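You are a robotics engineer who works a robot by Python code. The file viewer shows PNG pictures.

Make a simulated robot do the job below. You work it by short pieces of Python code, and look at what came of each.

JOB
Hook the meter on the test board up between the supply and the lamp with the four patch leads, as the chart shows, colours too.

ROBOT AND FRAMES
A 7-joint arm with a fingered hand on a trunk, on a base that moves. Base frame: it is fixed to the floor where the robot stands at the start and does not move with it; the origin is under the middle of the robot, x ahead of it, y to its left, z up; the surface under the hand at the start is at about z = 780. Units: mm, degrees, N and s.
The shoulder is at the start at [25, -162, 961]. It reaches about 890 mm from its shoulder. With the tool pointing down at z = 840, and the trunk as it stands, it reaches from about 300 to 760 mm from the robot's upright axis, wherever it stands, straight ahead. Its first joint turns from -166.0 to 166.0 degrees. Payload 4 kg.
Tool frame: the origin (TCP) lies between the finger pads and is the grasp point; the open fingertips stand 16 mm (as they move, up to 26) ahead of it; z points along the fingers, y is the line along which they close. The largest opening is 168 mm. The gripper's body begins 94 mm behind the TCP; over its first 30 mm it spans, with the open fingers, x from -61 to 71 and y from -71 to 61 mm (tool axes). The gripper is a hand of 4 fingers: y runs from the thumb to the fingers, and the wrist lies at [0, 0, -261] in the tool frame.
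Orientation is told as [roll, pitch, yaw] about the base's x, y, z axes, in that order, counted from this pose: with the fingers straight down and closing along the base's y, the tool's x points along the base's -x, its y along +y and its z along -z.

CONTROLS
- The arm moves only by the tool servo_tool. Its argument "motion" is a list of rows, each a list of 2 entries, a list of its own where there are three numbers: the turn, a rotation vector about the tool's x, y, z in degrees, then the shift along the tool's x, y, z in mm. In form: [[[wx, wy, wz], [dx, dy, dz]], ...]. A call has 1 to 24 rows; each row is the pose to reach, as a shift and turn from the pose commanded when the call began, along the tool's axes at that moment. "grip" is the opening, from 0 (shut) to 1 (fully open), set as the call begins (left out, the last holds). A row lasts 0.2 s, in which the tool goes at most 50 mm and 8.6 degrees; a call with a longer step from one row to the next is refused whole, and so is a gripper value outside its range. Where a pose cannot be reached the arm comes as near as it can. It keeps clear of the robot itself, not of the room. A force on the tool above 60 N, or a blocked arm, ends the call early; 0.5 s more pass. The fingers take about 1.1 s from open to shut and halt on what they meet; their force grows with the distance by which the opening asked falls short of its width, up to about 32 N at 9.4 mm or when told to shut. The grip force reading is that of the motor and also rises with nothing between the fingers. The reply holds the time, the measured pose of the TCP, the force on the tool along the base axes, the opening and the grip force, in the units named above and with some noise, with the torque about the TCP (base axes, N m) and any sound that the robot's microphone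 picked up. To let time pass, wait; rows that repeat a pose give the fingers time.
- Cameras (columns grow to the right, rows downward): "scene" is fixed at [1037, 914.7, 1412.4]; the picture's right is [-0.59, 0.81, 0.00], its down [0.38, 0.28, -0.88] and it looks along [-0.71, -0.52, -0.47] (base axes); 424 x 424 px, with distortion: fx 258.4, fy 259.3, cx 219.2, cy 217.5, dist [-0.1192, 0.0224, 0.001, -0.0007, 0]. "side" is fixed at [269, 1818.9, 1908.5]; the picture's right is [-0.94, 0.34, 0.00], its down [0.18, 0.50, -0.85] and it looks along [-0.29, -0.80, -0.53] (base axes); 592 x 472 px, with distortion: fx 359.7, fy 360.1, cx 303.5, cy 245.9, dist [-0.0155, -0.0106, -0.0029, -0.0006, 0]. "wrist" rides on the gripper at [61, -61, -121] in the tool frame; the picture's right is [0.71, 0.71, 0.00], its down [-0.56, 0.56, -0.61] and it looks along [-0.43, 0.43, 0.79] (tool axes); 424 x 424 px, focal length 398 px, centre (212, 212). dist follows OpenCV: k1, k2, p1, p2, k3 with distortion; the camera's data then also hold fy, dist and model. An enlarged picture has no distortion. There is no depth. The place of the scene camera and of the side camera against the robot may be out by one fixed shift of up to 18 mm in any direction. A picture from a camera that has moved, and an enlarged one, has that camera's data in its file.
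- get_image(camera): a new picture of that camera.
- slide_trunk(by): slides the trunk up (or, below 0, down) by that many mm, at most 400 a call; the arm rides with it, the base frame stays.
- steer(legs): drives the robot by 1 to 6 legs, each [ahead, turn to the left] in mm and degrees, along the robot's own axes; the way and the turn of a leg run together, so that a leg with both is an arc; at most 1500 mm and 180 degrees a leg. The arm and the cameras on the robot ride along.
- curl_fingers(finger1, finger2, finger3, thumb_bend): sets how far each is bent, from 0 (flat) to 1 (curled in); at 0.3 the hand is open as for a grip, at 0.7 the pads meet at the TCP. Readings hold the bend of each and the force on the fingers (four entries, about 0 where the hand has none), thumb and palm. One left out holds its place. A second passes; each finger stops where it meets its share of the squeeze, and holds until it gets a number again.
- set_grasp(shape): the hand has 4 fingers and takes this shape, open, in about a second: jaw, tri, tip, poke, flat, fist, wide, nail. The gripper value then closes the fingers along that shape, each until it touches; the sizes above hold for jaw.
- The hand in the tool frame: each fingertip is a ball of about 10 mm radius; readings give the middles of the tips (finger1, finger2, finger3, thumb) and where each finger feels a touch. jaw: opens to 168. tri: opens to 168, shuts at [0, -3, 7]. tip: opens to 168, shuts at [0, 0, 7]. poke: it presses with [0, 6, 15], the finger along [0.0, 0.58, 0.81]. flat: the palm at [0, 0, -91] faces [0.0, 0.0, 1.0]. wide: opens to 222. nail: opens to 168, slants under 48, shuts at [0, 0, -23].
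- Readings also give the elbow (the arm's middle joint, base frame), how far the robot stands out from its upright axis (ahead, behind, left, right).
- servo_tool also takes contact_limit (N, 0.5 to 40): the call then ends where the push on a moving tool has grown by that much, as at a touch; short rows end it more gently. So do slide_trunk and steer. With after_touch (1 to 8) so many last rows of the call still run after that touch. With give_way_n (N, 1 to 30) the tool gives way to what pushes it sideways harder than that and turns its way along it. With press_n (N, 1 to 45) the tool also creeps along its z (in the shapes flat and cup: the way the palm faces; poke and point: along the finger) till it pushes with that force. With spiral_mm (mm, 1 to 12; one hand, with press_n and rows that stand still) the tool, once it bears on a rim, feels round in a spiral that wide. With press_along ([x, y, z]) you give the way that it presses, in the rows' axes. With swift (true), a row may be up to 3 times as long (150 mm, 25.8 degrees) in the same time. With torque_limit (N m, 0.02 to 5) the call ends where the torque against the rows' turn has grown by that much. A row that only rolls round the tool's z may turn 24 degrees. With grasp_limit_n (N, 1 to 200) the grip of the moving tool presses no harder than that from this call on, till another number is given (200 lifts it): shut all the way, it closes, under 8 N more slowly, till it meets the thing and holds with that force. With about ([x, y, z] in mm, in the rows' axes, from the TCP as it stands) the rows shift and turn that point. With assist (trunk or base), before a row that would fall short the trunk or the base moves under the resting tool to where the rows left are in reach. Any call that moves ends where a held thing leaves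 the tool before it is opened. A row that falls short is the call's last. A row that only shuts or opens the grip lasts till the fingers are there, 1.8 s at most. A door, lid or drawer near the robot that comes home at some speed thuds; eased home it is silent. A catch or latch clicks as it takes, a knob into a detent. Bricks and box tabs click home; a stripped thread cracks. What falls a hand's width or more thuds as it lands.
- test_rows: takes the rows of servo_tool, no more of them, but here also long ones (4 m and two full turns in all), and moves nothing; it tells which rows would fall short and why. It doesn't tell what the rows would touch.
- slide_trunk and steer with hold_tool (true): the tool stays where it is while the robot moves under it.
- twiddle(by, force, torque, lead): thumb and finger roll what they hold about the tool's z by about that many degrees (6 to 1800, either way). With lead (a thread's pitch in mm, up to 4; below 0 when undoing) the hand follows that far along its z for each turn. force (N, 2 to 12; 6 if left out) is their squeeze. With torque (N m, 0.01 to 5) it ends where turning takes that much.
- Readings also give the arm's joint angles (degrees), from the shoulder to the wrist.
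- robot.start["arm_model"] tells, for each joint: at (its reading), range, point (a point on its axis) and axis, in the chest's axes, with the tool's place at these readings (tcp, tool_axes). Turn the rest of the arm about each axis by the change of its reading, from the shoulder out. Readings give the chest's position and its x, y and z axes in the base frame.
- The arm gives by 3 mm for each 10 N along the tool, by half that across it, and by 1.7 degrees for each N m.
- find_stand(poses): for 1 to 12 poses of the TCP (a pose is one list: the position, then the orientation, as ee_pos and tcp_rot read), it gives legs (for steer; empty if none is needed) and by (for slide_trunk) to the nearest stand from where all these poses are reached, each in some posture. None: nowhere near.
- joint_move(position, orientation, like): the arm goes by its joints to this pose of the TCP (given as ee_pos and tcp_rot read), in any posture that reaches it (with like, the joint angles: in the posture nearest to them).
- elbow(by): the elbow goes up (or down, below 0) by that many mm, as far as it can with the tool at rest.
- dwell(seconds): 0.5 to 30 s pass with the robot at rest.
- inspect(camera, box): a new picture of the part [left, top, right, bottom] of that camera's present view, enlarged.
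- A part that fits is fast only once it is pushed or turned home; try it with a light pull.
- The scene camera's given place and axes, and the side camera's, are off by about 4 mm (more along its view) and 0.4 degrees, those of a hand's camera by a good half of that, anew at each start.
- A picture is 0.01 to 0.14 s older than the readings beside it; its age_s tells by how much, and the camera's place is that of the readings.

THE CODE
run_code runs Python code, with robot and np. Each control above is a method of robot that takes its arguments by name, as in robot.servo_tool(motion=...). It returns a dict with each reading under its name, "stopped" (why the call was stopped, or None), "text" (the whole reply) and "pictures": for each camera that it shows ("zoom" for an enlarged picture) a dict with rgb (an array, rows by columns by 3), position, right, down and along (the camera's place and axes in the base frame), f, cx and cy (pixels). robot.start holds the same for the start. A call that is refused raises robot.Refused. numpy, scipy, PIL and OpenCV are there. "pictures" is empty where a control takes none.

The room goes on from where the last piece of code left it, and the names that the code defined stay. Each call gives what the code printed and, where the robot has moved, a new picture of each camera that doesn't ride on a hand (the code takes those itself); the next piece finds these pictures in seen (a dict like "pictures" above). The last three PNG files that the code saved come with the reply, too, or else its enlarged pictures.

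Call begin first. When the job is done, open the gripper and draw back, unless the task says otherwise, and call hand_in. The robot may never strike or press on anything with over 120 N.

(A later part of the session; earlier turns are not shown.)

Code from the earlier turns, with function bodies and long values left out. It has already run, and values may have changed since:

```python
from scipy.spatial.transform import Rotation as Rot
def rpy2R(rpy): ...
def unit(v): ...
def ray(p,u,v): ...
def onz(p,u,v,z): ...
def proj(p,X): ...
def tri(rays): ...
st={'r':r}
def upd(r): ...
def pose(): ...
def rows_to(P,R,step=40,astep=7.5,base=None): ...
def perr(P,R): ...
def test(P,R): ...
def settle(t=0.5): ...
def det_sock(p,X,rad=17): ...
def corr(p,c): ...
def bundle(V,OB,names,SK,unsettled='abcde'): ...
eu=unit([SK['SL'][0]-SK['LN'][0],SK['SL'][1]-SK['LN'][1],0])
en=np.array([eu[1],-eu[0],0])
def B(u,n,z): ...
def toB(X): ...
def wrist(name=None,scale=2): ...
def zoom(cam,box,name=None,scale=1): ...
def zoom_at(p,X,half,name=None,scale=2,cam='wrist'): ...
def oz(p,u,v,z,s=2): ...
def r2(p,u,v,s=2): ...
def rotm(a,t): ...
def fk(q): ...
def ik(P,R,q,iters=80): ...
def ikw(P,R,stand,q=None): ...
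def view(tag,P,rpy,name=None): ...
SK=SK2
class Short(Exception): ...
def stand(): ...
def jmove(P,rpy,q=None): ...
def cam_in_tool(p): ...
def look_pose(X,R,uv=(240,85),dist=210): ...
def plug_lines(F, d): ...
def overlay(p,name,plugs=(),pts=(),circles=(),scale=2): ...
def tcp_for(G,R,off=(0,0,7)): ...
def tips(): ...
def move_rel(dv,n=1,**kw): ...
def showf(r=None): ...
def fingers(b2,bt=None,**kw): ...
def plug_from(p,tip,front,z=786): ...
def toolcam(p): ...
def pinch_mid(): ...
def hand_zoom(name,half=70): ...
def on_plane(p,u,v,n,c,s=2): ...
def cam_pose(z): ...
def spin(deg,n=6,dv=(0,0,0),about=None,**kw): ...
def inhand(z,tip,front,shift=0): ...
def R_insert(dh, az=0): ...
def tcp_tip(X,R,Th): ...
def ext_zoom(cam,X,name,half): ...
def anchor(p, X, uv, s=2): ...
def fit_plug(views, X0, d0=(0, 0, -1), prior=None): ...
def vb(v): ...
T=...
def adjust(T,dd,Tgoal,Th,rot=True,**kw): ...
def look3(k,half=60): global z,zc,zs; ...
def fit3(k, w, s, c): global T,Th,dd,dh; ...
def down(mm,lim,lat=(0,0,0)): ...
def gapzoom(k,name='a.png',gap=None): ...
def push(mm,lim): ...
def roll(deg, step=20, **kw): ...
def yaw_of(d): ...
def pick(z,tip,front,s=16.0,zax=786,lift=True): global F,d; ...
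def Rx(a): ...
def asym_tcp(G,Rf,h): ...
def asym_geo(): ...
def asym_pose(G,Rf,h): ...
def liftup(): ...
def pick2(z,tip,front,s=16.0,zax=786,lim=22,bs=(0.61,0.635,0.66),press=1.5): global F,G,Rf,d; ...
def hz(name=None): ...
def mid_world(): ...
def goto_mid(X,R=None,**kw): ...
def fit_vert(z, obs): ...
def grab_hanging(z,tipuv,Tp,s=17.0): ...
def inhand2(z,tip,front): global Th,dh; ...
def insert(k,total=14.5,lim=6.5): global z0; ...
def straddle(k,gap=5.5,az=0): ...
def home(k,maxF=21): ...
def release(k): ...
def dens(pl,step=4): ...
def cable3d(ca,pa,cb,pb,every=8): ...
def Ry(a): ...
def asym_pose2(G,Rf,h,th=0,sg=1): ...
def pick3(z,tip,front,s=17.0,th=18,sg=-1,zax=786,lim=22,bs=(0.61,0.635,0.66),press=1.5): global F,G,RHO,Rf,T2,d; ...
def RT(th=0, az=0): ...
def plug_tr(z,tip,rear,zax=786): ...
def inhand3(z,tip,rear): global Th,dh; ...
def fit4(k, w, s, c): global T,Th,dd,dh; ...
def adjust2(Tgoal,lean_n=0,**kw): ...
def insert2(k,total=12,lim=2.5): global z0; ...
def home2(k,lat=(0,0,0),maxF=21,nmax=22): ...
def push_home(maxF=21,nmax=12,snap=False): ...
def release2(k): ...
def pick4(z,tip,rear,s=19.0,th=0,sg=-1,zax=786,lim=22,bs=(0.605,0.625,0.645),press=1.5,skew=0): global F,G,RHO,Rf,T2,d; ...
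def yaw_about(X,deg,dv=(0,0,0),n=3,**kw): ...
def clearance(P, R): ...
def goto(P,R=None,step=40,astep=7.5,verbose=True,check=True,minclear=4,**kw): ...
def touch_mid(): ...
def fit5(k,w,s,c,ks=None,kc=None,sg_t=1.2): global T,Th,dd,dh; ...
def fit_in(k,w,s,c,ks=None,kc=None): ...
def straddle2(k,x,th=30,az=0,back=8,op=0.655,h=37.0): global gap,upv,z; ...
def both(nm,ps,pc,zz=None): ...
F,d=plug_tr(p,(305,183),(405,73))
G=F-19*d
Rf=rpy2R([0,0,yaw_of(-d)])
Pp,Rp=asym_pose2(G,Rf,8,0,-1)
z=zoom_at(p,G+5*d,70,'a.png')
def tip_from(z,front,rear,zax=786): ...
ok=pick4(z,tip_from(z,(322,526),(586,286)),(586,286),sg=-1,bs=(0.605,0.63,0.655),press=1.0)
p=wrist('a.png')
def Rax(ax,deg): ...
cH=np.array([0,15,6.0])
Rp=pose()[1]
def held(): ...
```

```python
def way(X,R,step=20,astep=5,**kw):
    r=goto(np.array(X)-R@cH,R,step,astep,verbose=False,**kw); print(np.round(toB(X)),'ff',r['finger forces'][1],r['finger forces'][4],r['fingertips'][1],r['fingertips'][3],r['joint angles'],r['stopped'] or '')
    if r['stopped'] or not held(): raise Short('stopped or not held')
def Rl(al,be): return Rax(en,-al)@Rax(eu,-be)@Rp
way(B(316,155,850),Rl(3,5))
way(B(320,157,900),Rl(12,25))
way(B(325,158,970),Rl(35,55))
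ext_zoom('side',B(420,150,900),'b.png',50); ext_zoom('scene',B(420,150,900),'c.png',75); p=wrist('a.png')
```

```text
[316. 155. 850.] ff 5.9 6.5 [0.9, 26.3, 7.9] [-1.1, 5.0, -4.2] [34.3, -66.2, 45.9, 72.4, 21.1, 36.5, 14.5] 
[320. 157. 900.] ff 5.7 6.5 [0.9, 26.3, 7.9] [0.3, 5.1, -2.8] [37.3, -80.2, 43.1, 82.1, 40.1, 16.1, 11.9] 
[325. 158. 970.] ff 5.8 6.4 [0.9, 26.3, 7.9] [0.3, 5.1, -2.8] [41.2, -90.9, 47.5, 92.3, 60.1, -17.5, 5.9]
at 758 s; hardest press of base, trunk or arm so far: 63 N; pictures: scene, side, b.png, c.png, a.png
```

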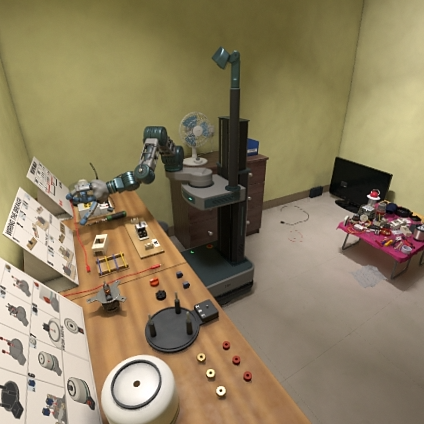

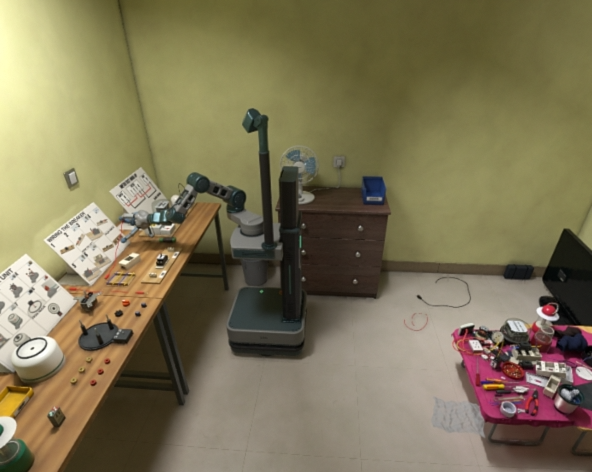

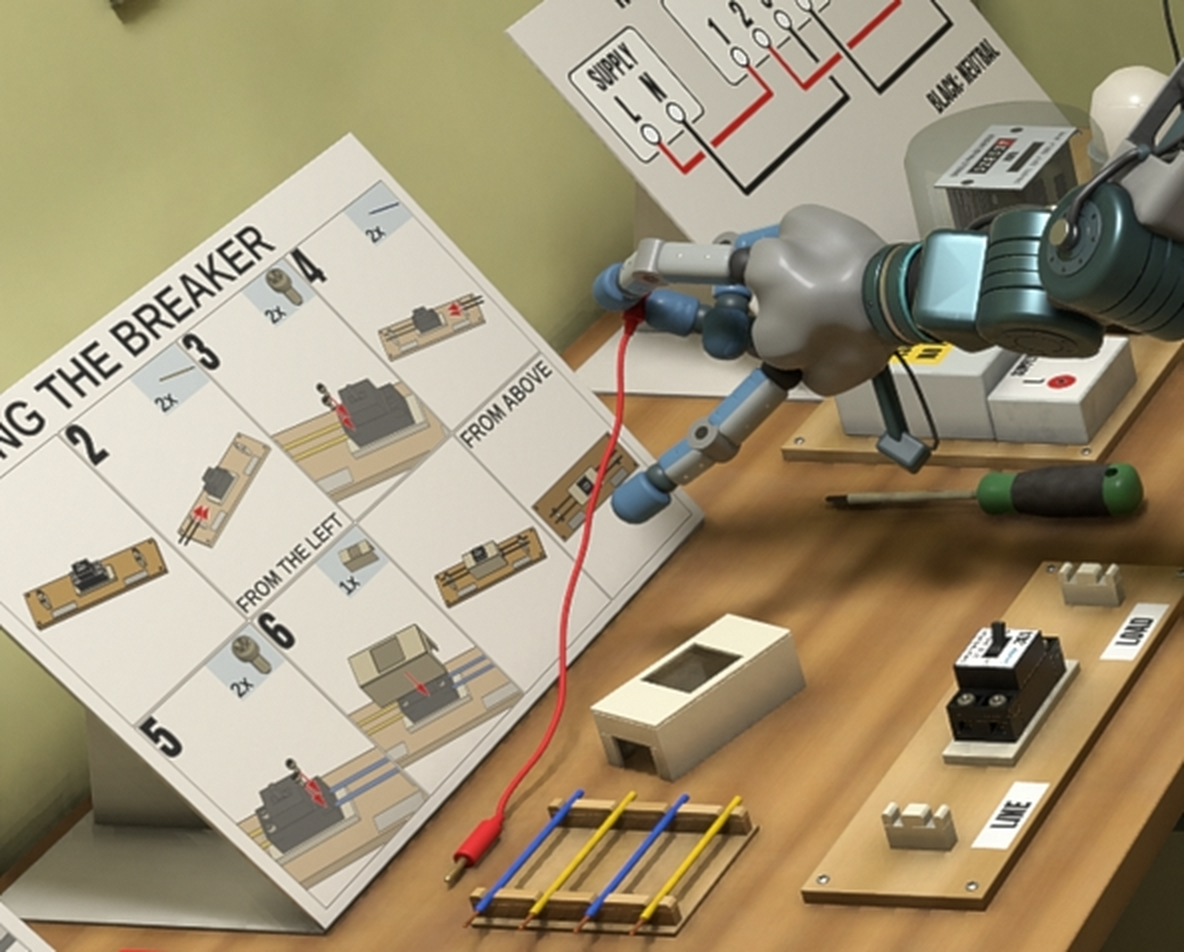

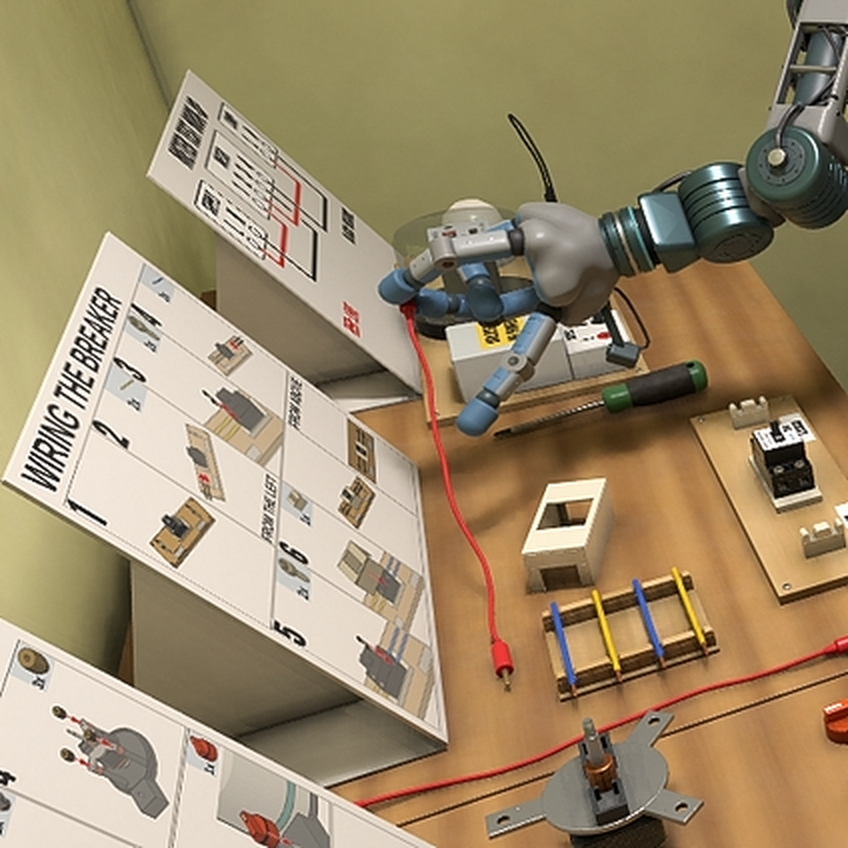

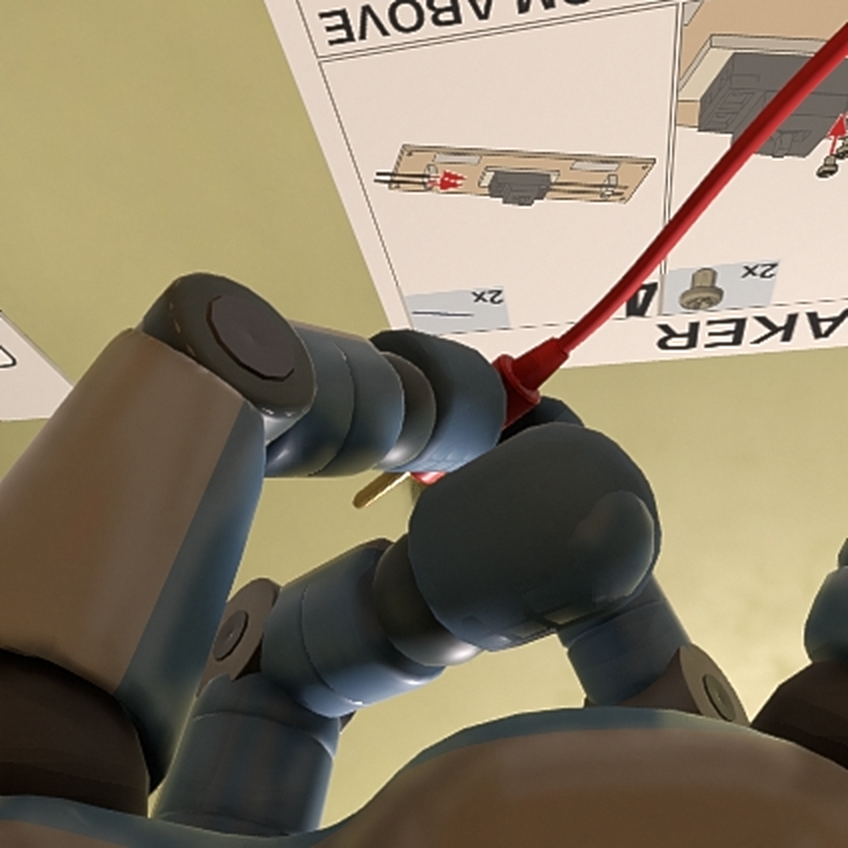

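```python
way(B(335,160,1060),Rl(55,65),15,4)
way(B(345,160,1125),Rl(75,67),10,4)
way(B(345,158,1165),Rl(87,67),8,4)
way(B(335,155,1195),Rl(90,67),8,4); settle(1.5)
zs=ext_zoom('side',B(350,150,980),'b.png',55); zc=ext_zoom('scene',B(350,150,980),'c.png',85)
```

```text
[ 335.  160. 1060.] ff 5.5 6.3 [0.9, 26.3, 7.9] [0.3, 5.1, -2.8] [40.4, -88.3, 37.5, 97.5, 58.9, -26.3, -18.1] 
[ 345.  160. 1125.] ff 5.5 6.3 [0.9, 26.3, 7.9] [0.3, 5.1, -2.8] [35.8, -83.0, 26.5, 98.0, 52.8, -22.6, -49.3] 
[ 345.  158. 1165.] ff 5.7 6.3 [0.9, 26.3, 7.9] [0.3, 5.1, -2.8] [34.0, -81.2, 20.5, 97.5, 51.1, -18.8, -66.3] 
[ 335.  155. 1195.] ff 5.6 6.2 [0.9, 26.3, 7.9] [0.3, 5.1, -2.8] [33.6, -79.6, 16.3, 96.0, 48.4, -15.5, -74.1] 
Traceback (most recent call last):
  File "code153", line 5, in <module>
    zs=ext_zoom('side',B(350,150,980),'b.png',55); zc=ext_zoom('scene',B(350,150,980),'c.png',85)
                                                      ~~~~~~~~^^^^^^^^^^^^^^^^^^^^^^^^^^^^^^^^^^^
  File "code43", line 13, in ext_zoom
    return zoom(cam,[uv[0]-half,uv[1]-half,uv[0]+half,uv[1]+half],name,2)
  File "code14", line 13, in zoom
    p=_zoom(cam,box,name,scale)
  File "code9", line 35, in zoom
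    p=robot.inspect(camera=cam,box=[int(b) for b in box])['pictures']['zoom']
      ~~~~~~~~~~~~~^^^^^^^^^^^^^^^^^^^^^^^^^^^^^^^^^^^^^^
Refused: -11 is not a number from 0 to 424
at 767 s; hardest press of base, trunk or arm so far: 63 N; pictures: scene, side, b.png
```

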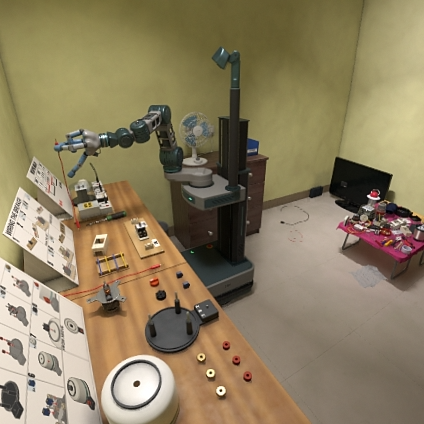

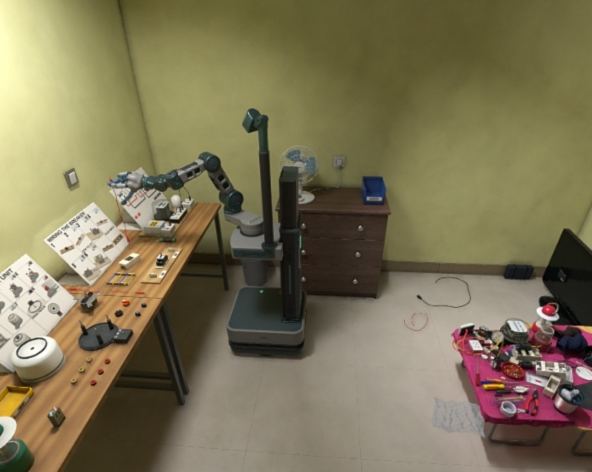

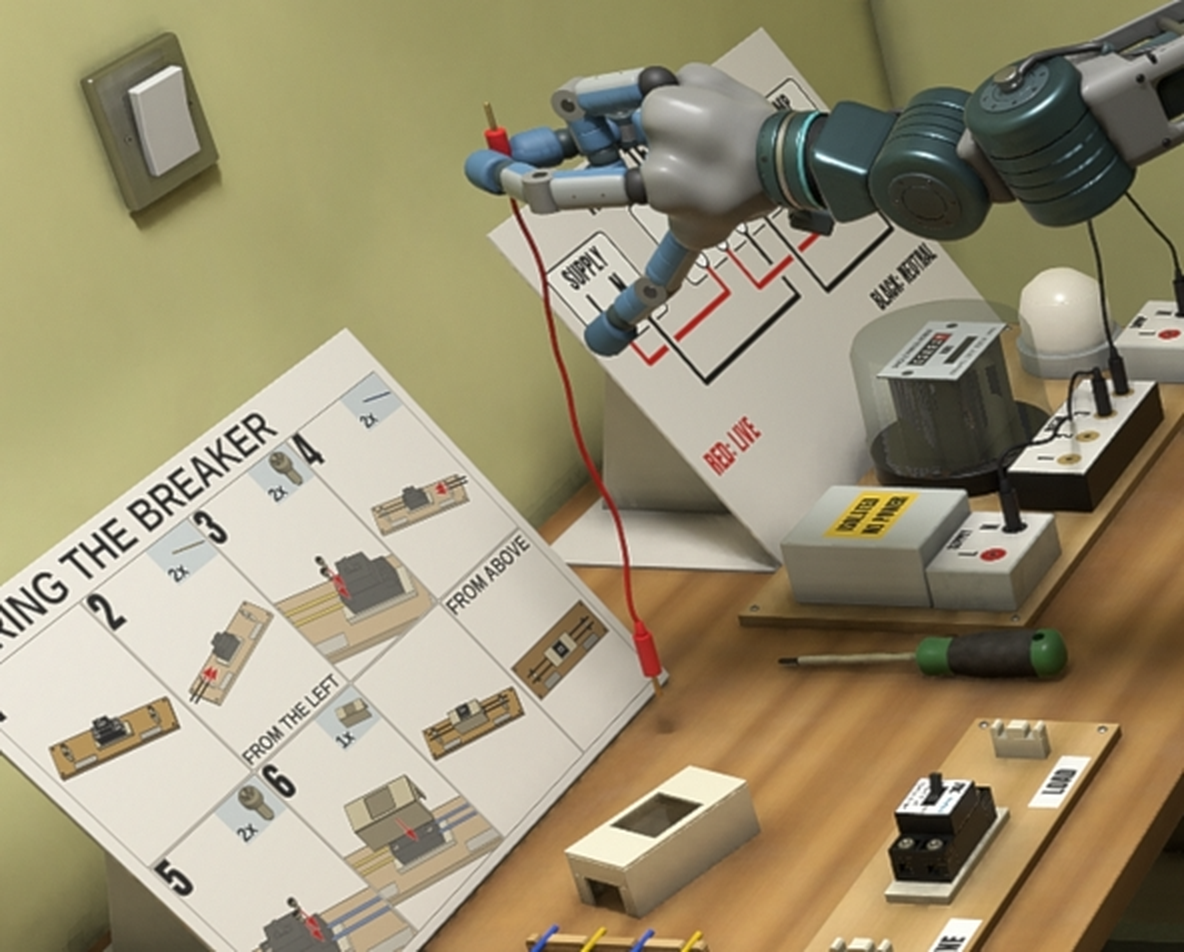

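```python
RBc=Rl(90,67)
way(B(283,140,1225),RBc,10,4)
r=upd(robot.steer(legs=[[-140,0]])); print(r['stopped'],r['robot x, y, heading'],toB(pose()[0]+pose()[1]@cH),held())
settle(1)
way(B(278,-140,1225),RBc,12,4)
way(B(150,-150,1225),RBc,14,4)
way(B(15,-160,1205),RBc,14,4); settle(2)
zs=ext_zoom('side',B(15,-160,900),'b.png',40); zc=ext_zoom('scene',B(15,-160,900),'c.png',45)
```

```text
[ 283.  140. 1225.] ff 5.6 6.2 [0.9, 26.3, 7.9] [0.3, 5.1, -2.8] [39.3, -80.3, 7.9, 100.5, 42.6, -13.9, -78.3] 
None [-262.8, 46.5, -23.0] [ 284.4    1.2 1225.3] True
[ 278. -140. 1225.] ff 5.6 6.3 [0.9, 26.3, 7.9] [0.3, 5.1, -2.8] [39.1, -108.0, -10.9, 123.6, 70.5, -8.0, -69.4] 
[ 150. -150. 1225.] ff 5.6 6.2 [0.9, 26.3, 7.9] [0.3, 5.1, -2.8] [55.1, -96.7, -26.4, 133.9, 43.1, -13.1, -78.7] 
[  15. -160. 1205.] ff 5.4 6.0 [0.9, 26.3, 7.9] [0.3, 5.1, -2.8] [80.9, -72.1, -19.6, 131.5, -8.7, -22.3, -94.2]
at 784 s; hardest press of base, trunk or arm so far: 63 N; pictures: scene, side, b.png, c.png
```

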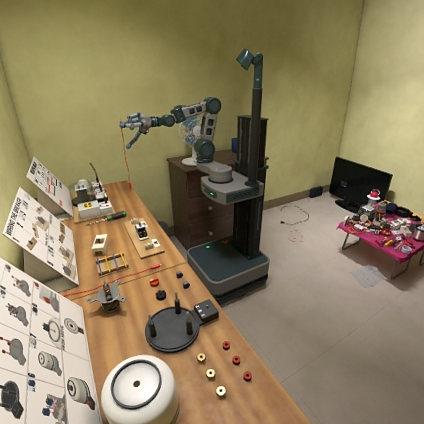

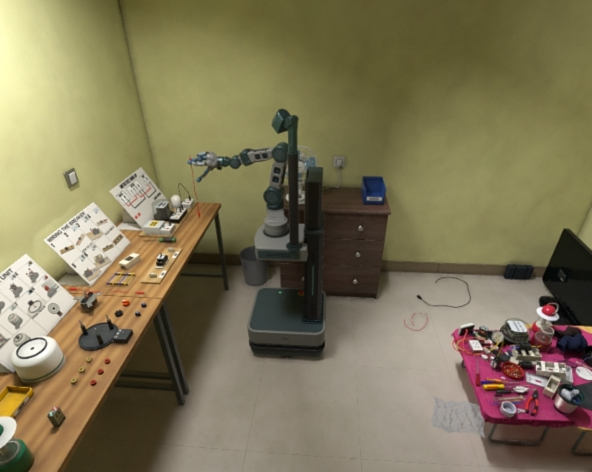

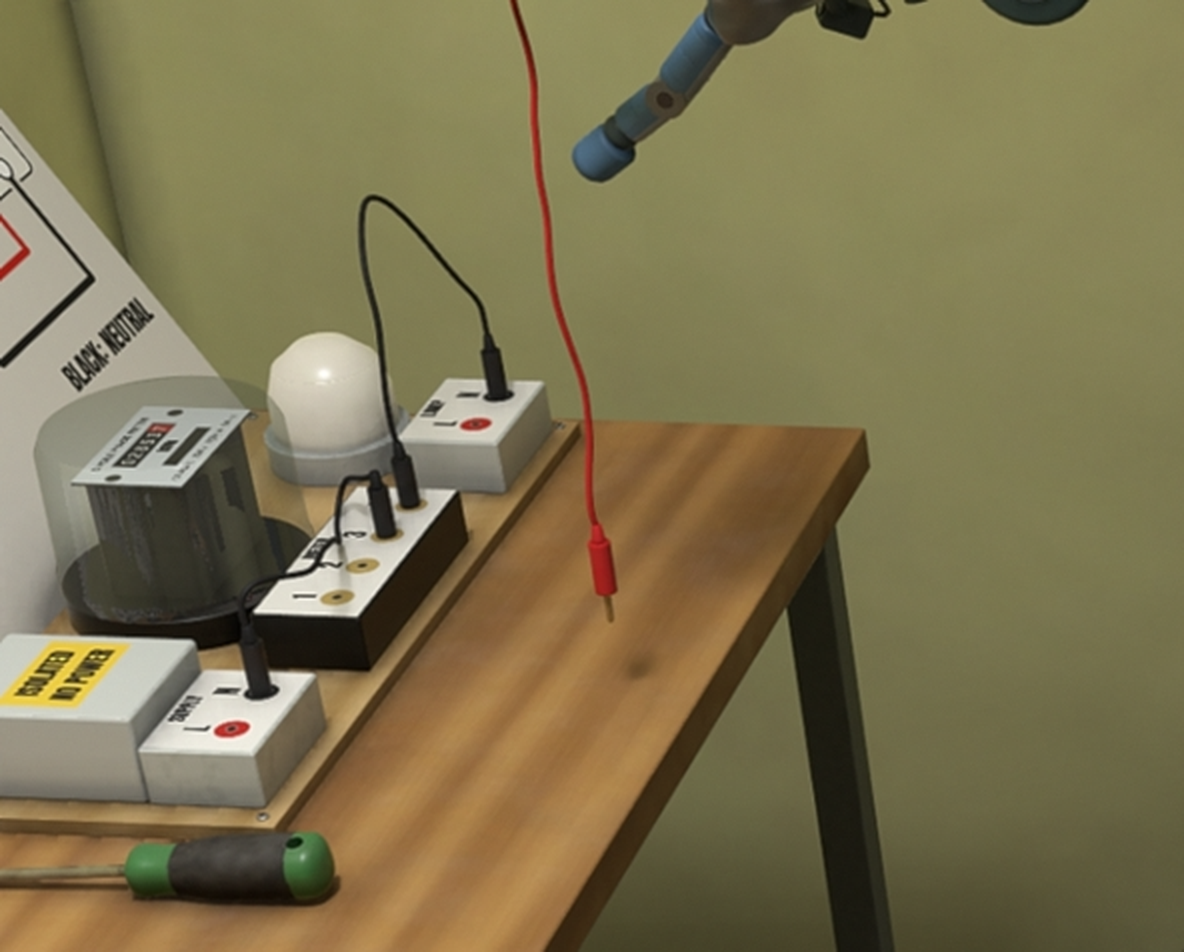

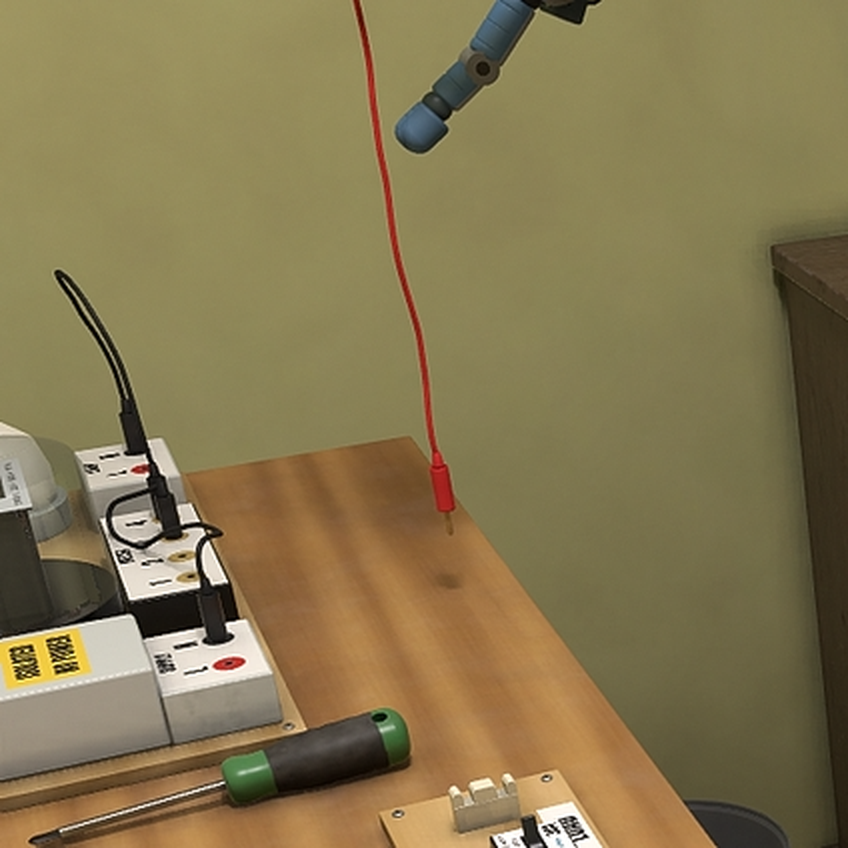

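```python
way(B(10,-158,1176),RBc,8,4)
way(B(-25,-145,1165),RBc,8,4)
way(B(-70,-128,1125),Rl(80,67),12,4)
way(B(-120,-110,1070),Rl(62,67),14,4)
way(B(-165,-92,1005),Rl(35,65),14,4); settle()
zs=ext_zoom('side',B(-60,-100,880),'b.png',40); zc=ext_zoom('scene',B(-60,-100,880),'c.png',45)
```

```text
[  10. -158. 1176.] ff 5.4 6.0 [0.9, 26.3, 7.9] [0.3, 5.1, -2.8] [81.6, -70.7, -15.6, 134.7, -11.8, -28.7, -96.3] 
[ -25. -145. 1165.] ff 5.4 5.9 [0.9, 26.3, 7.9] [0.3, 5.1, -2.8] [86.1, -65.1, -6.5, 128.9, -24.4, -30.2, -103.6] 
[ -70. -128. 1125.] ff 5.4 6.0 [-0.1, 25.1, 8.4] [0.6, 4.7, -2.7] [89.2, -59.4, 7.2, 124.0, -37.1, -34.8, -104.4] 
[-120. -110. 1070.] ff 5.4 5.9 [-0.1, 25.1, 8.4] [0.6, 4.7, -2.7] [90.3, -53.0, 25.2, 116.3, -50.4, -39.0, -99.6] 
[-165.  -92. 1005.] ff 5.3 6.0 [-0.1, 25.1, 8.4] [0.6, 4.7, -2.7] [86.2, -44.2, 40.0, 109.0, -57.6, -39.6, -82.3]
at 793 s; hardest press of base, trunk or arm so far: 63 N; pictures: scene, side, b.png, c.png
```

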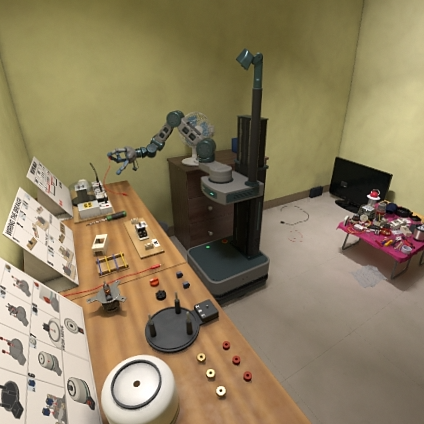

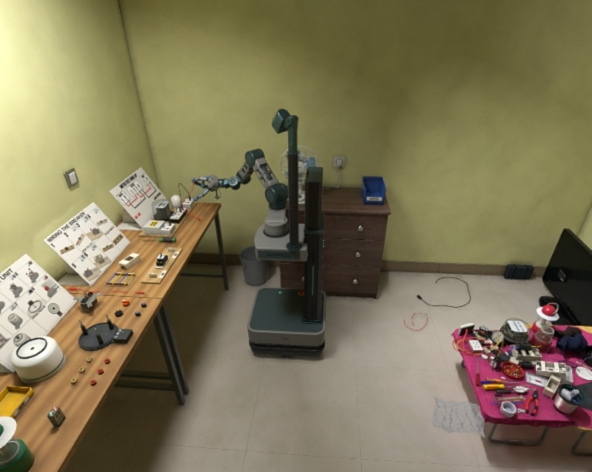

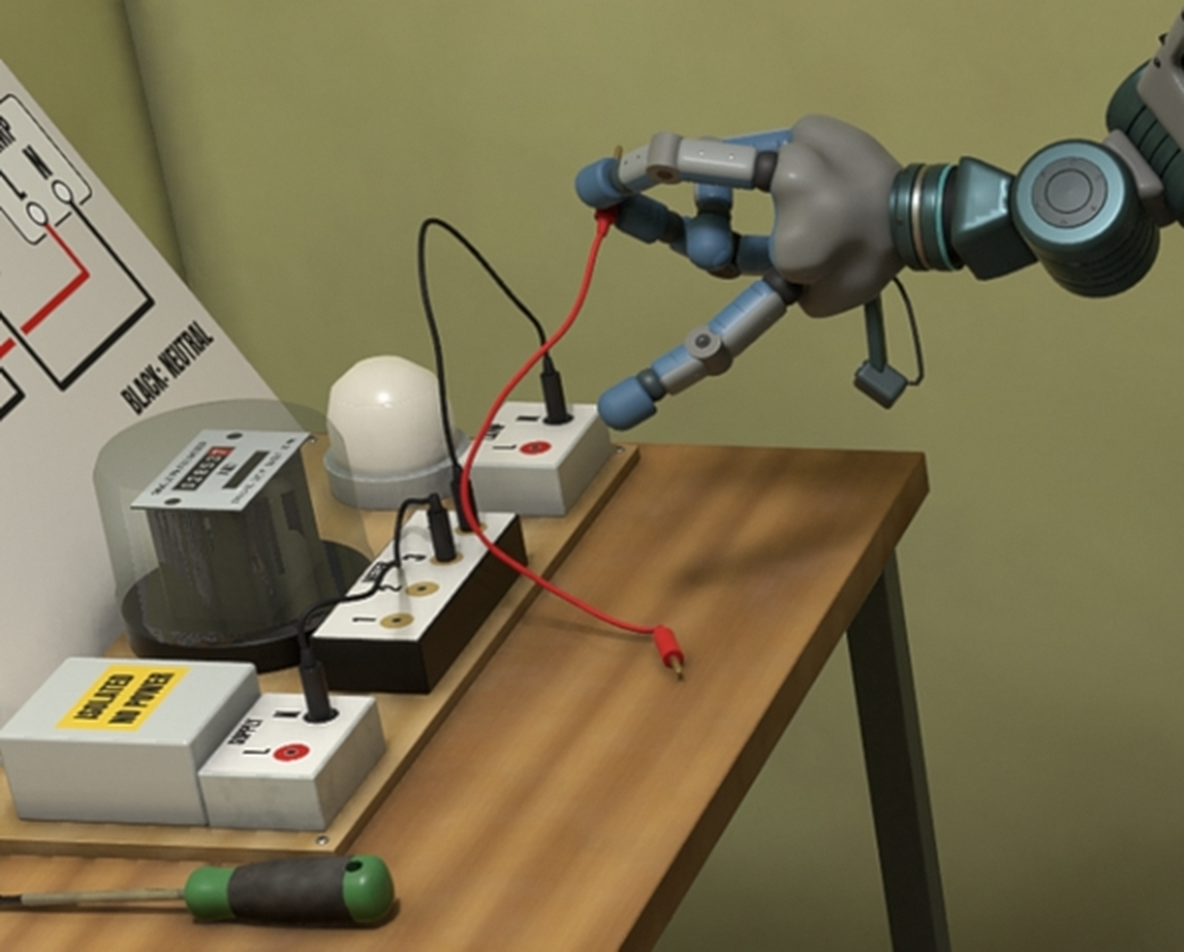

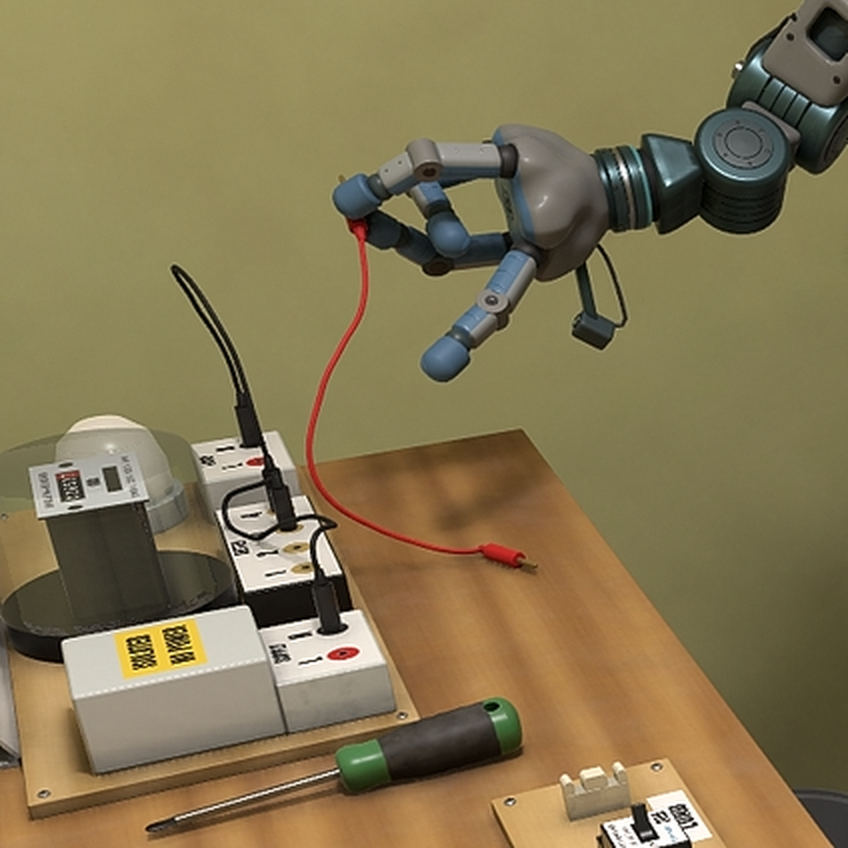

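```python
way(B(-200,-80,965),Rl(0,64),14,5)
way(B(-218,-60,935),Rl(-45,64),14,5)
dh=np.array([-1.0,0,0]); Th=np.array([-37.0,14.5,6.0])
R=RT(3,-10)
goto(tcp_tip(SK['LL']+[0,0,40]-25*en,R,Th),R,12,5); showf()
goto(tcp_tip(SK['LL']+[0,0,15],R,Th),R,6,4,contact_limit=3); settle(); showf()
look3('LL')
```

```text
[-200.  -80.  965.] ff 5.3 5.9 [-0.1, 25.1, 8.4] [0.6, 4.7, -2.7] [79.6, -32.4, 49.5, 102.5, -63.3, -35.8, -52.9] 
[-218.  -60.  935.] ff 5.3 5.8 [-0.1, 25.1, 8.4] [0.6, 4.7, -2.7] [70.5, -19.9, 57.4, 96.0, -68.9, -32.3, -12.0] 
goto [ 231.9 -596.7  901.2] err [ 1.4 -1.9  1.2] 0.3 F [0.1, -0.5, -0.2] q [53.2, -6.4, 56.3, 103.1, -60.7, -47.0, 35.3] 
F [0.1, -0.5, -0.2] gf 6.2 bend 0.62 0.81 ff [0.0, 5.3, 0.1, 0.0, 5.9, 0.0] tips [-0.1, 25.1, 8.4] [0.6, 4.7, -2.7] z 899.3 900.7 touch [[0.6, 18.4, 8.8], [0.4, 8.4, 5.5]] 
goto [ 254.8 -606.8  876.2] err [-1.5  1.7 -1.1] 0.3 F [-0.2, -0.2, -0.3] q [49.7, -4.7, 62.2, 94.9, -56.9, -47.6, 39.1] 
F [0.4, 0.2, -0.1] gf 5.6 bend 0.62 0.81 ff [0.0, 5.3, 0.1, 0.1, 5.7, 0.1] tips [-0.1, 25.1, 8.4] [0.6, 4.7, -2.7] z 877.1 878.3 touch [[-0.3, 17.9, 7.5], [0.5, 8.0, 5.1]]
at 803 s; hardest press of base, trunk or arm so far: 63 N; pictures: scene, side, a.png, b.png, c.png
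```

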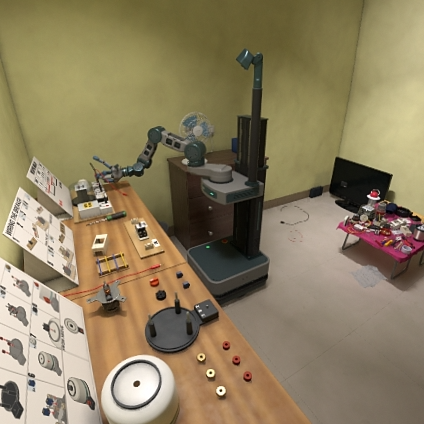

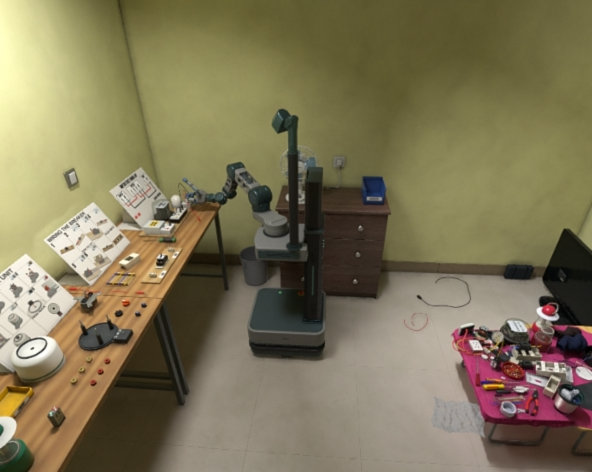

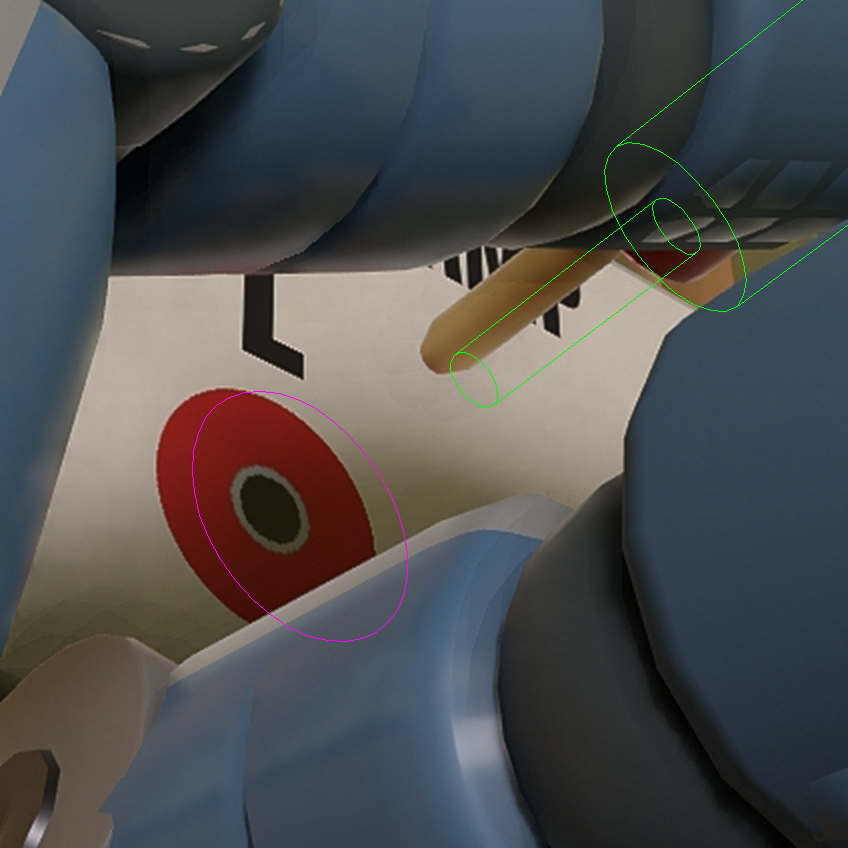

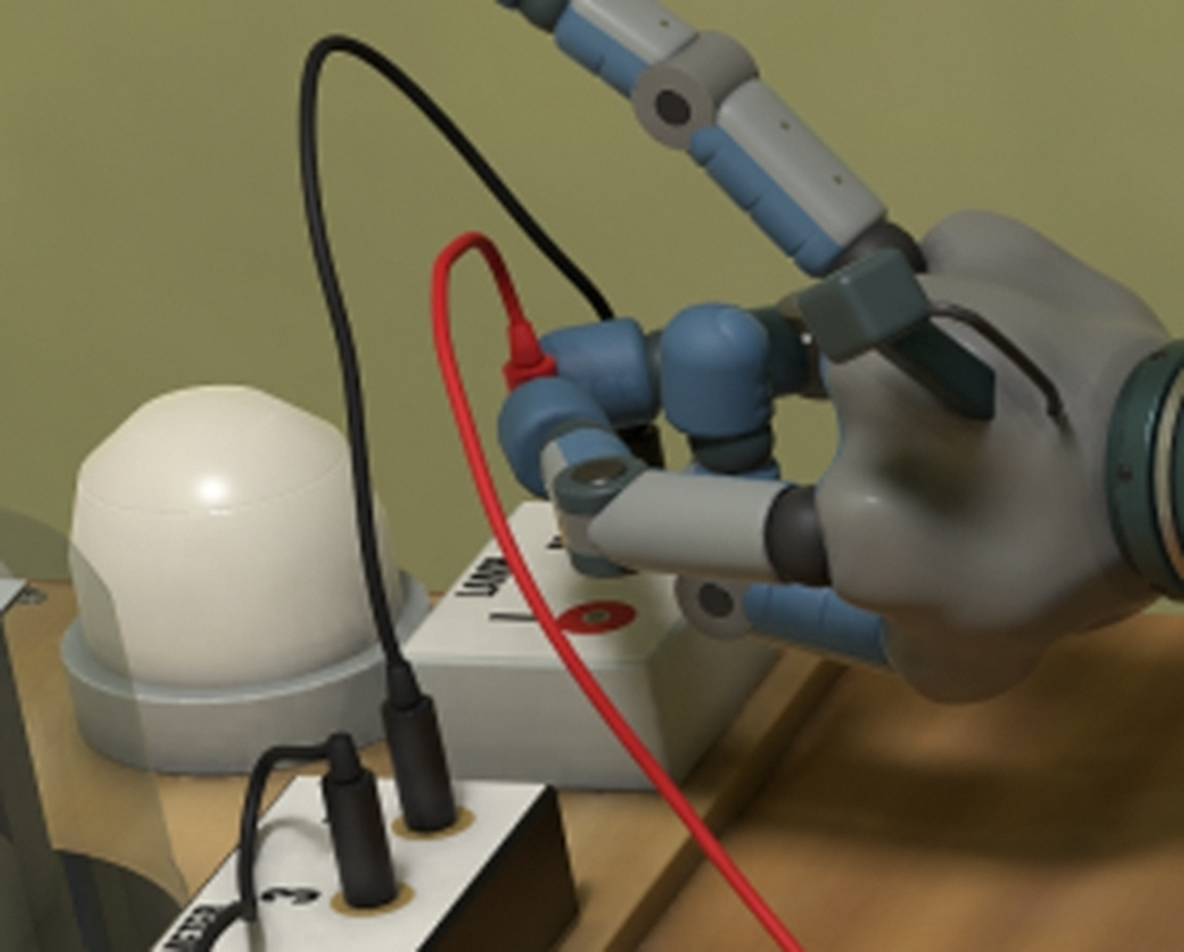

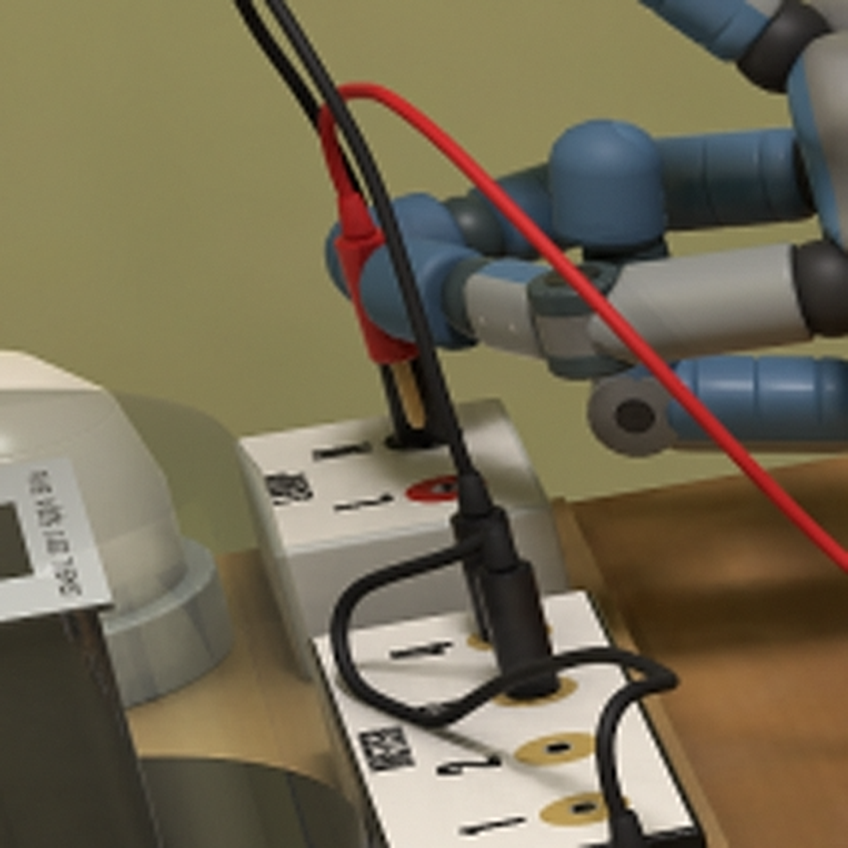

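```python
import inspect as _i
r=fit5('LL',((270,509),(436,359),(572,255)),((595,617),None,(517,318)),((446,489),(419,430),(350,195)))
print(r)
```

```text
fit rms 0.62 sd [0.27, 0.49, 0.36] [0.9, 0.6]
tip-socket [ 0.3  2.3 16.5] pin leans toward (u,n) [ 2.5 -3.4]
Th [-37.6  11.7   6.4] [-0.999, -0.035, -0.014] theta -0.8
None
at 803 s; hardest press of base, trunk or arm so far: 63 N; pictures: none, as the robot has not moved
```

```python
adjust2(SK['LL']+[0,0,3.5],-2.5,contact_limit=2); settle(); showf(); look3('LL',40)
```

```text
F [0.6, -0.5, -0.2] gf 5.9 bend 0.62 0.81 ff [0.0, 5.2, 0.0, 0.0, 5.8, 0.0] tips [-0.1, 25.1, 8.4] [0.6, 4.7, -2.7] z 864.2 864.4 touch [[-0.2, 18.0, 7.4], [1.1, 7.8, 5.6]] 
at 805 s; hardest press of base, trunk or arm so far: 63 N; pictures: scene, side, a.png, b.png, c.png
```

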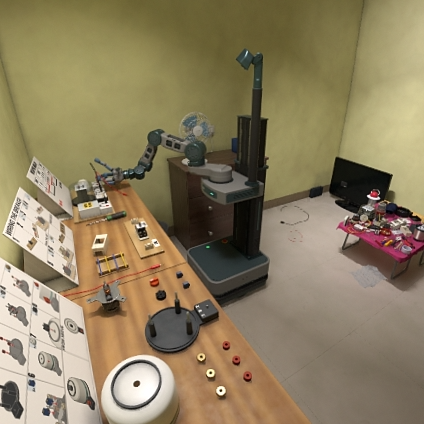

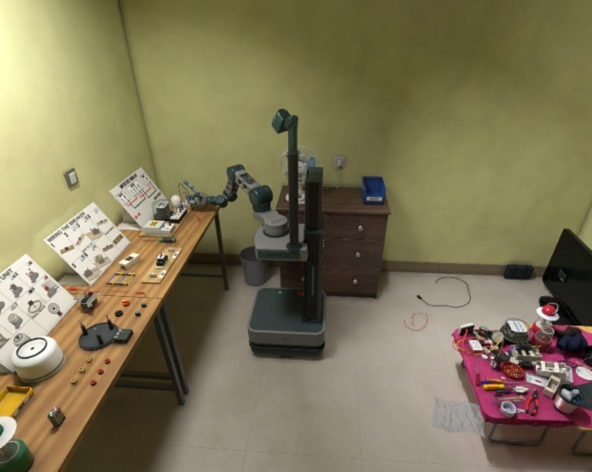

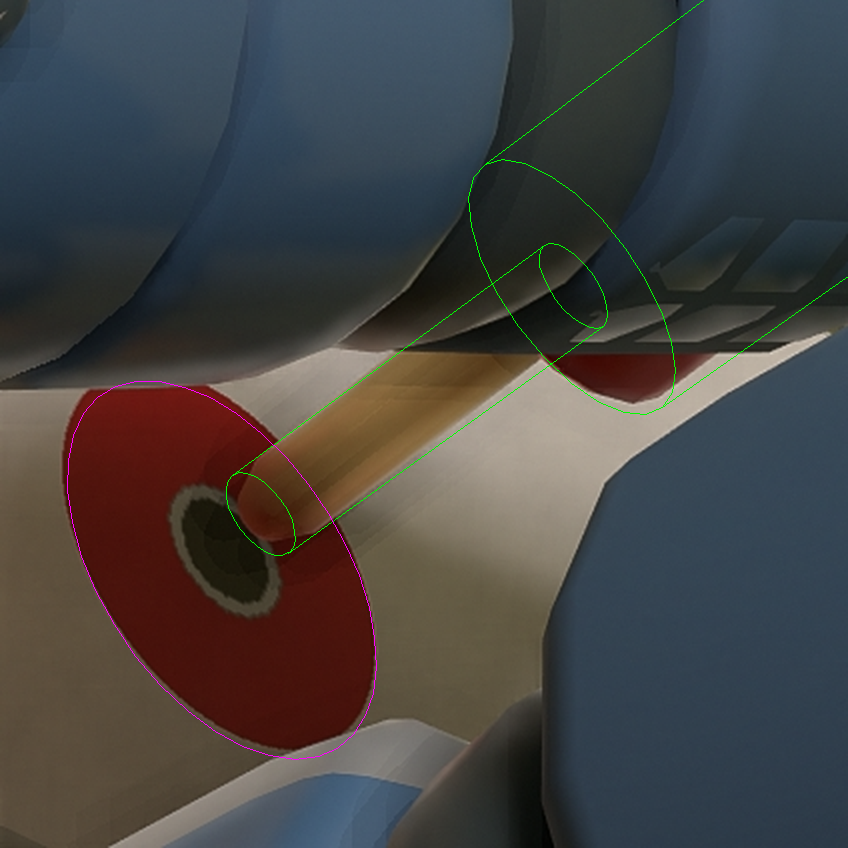

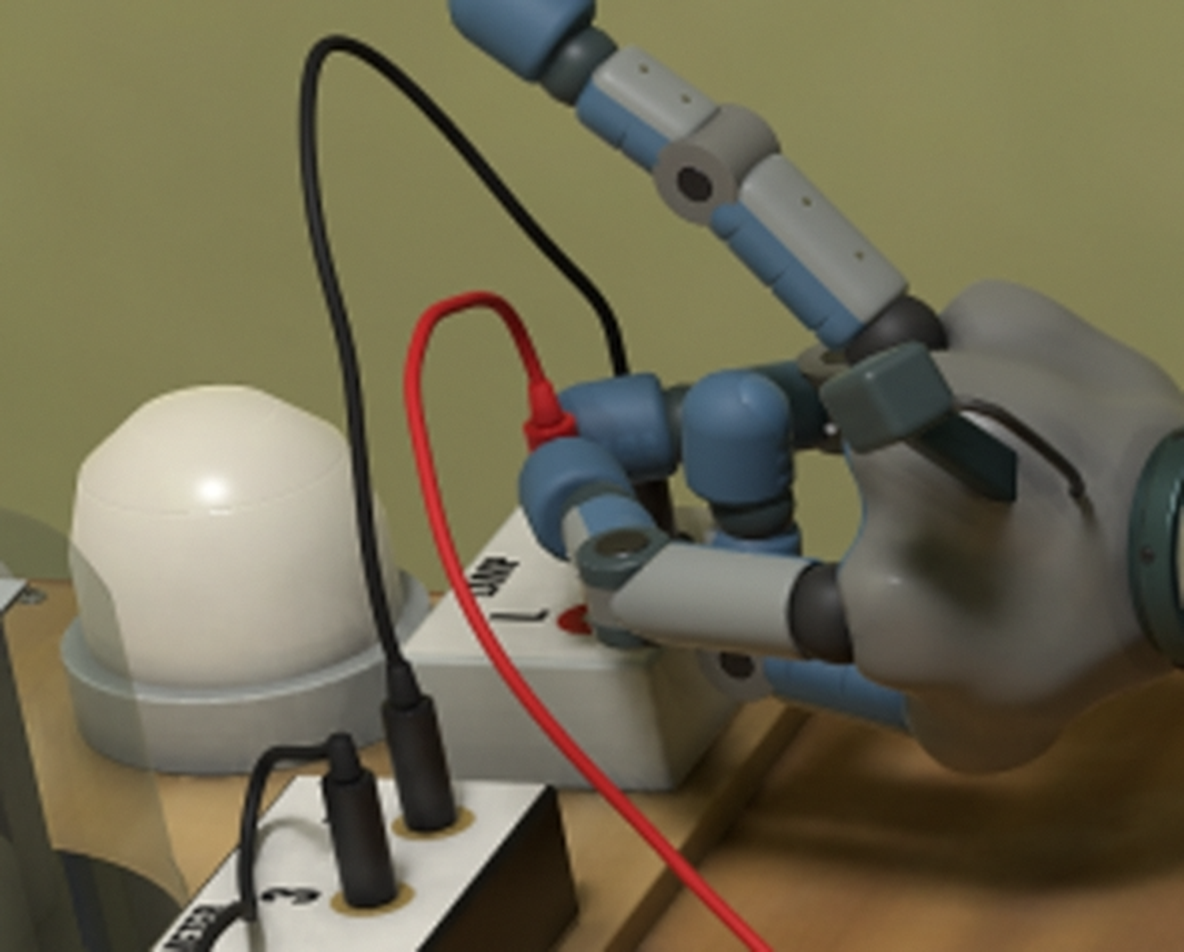

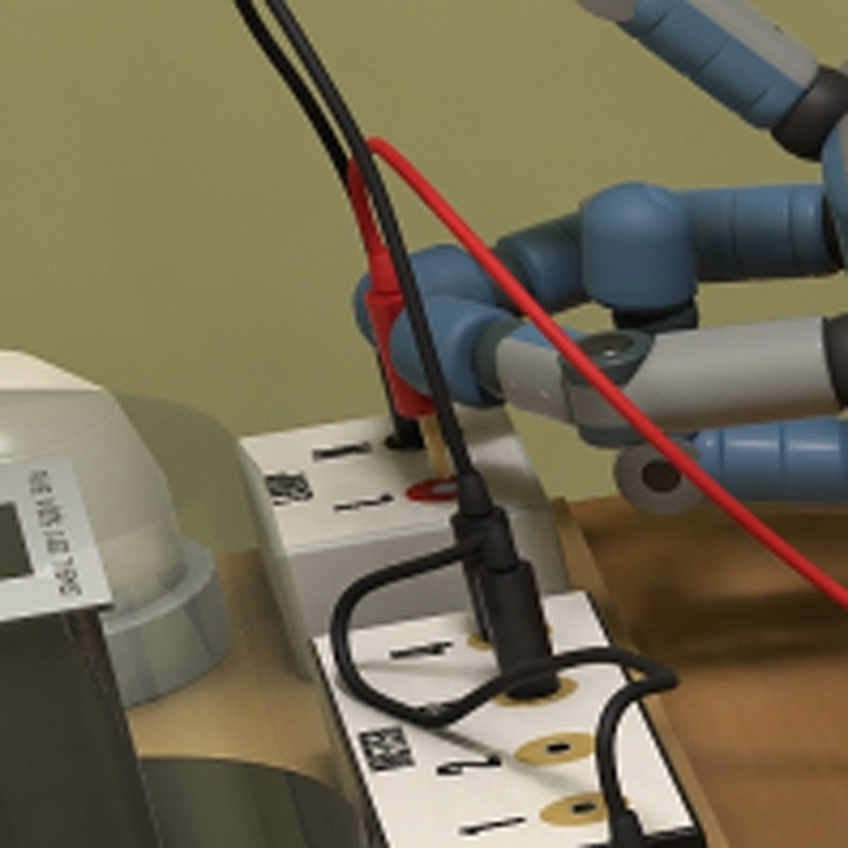

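```python
fit5('LL',((225,550),(263,507),(462,364)),((595,617),None,(538,378)),((446,489),(441,481),(378,248)))
```

```text
fit rms 0.60 sd [0.27, 0.52, 0.36] [0.9, 0.6]
tip-socket [0.8 0.1 3.2] pin leans toward (u,n) [ 0.6 -2.3]
Th [-37.8  12.    7.4] [-0.999, -0.047, -0.011] theta -0.6
at 805 s; hardest press of base, trunk or arm so far: 63 N; pictures: none, as the robot has not moved
```

```python
S_=SK['LL']; h=(T-S_)[2]; z0=pose()[0][2]-h
move_rel((S_-T)*[0.7,0.7,0],1); settle()
r=down(h+4,2)
if not r['stopped'] and r['wrist_force'][2]<2.2: r=down(2,1.5)
showf(); look3('LL',40)
```

```text
depth 3.6 Fb [ 0.7  0.1 -0.1] ff [0.1, 5.3, 0.0, 0.0, 6.0, 0.0] [-0.1, 25.1, 8.4] [0.6, 4.7, -2.7]  
depth 6.0 Fb [0.5 0.6 0.6] ff [0.0, 5.2, 0.0, 0.0, 5.8, 0.1] [-0.1, 25.1, 8.4] [0.6, 4.7, -2.7] stopped in row 2: the force on the tool changed by as much a 
F [0.7, 0.2, 0.6] gf 5.7 bend 0.62 0.81 ff [0.0, 5.2, 0.0, 0.0, 5.8, 0.1] tips [-0.1, 25.1, 8.4] [0.6, 4.7, -2.7] z 855.0 855.2 touch [[0.7, 19.2, 8.2], [-1.0, 7.7, 5.2]] stopped in row 2: the force on the tool changed by
at 809 s; hardest press of base, trunk or arm so far: 63 N; pictures: scene, side, a.png, b.png, c.png
```

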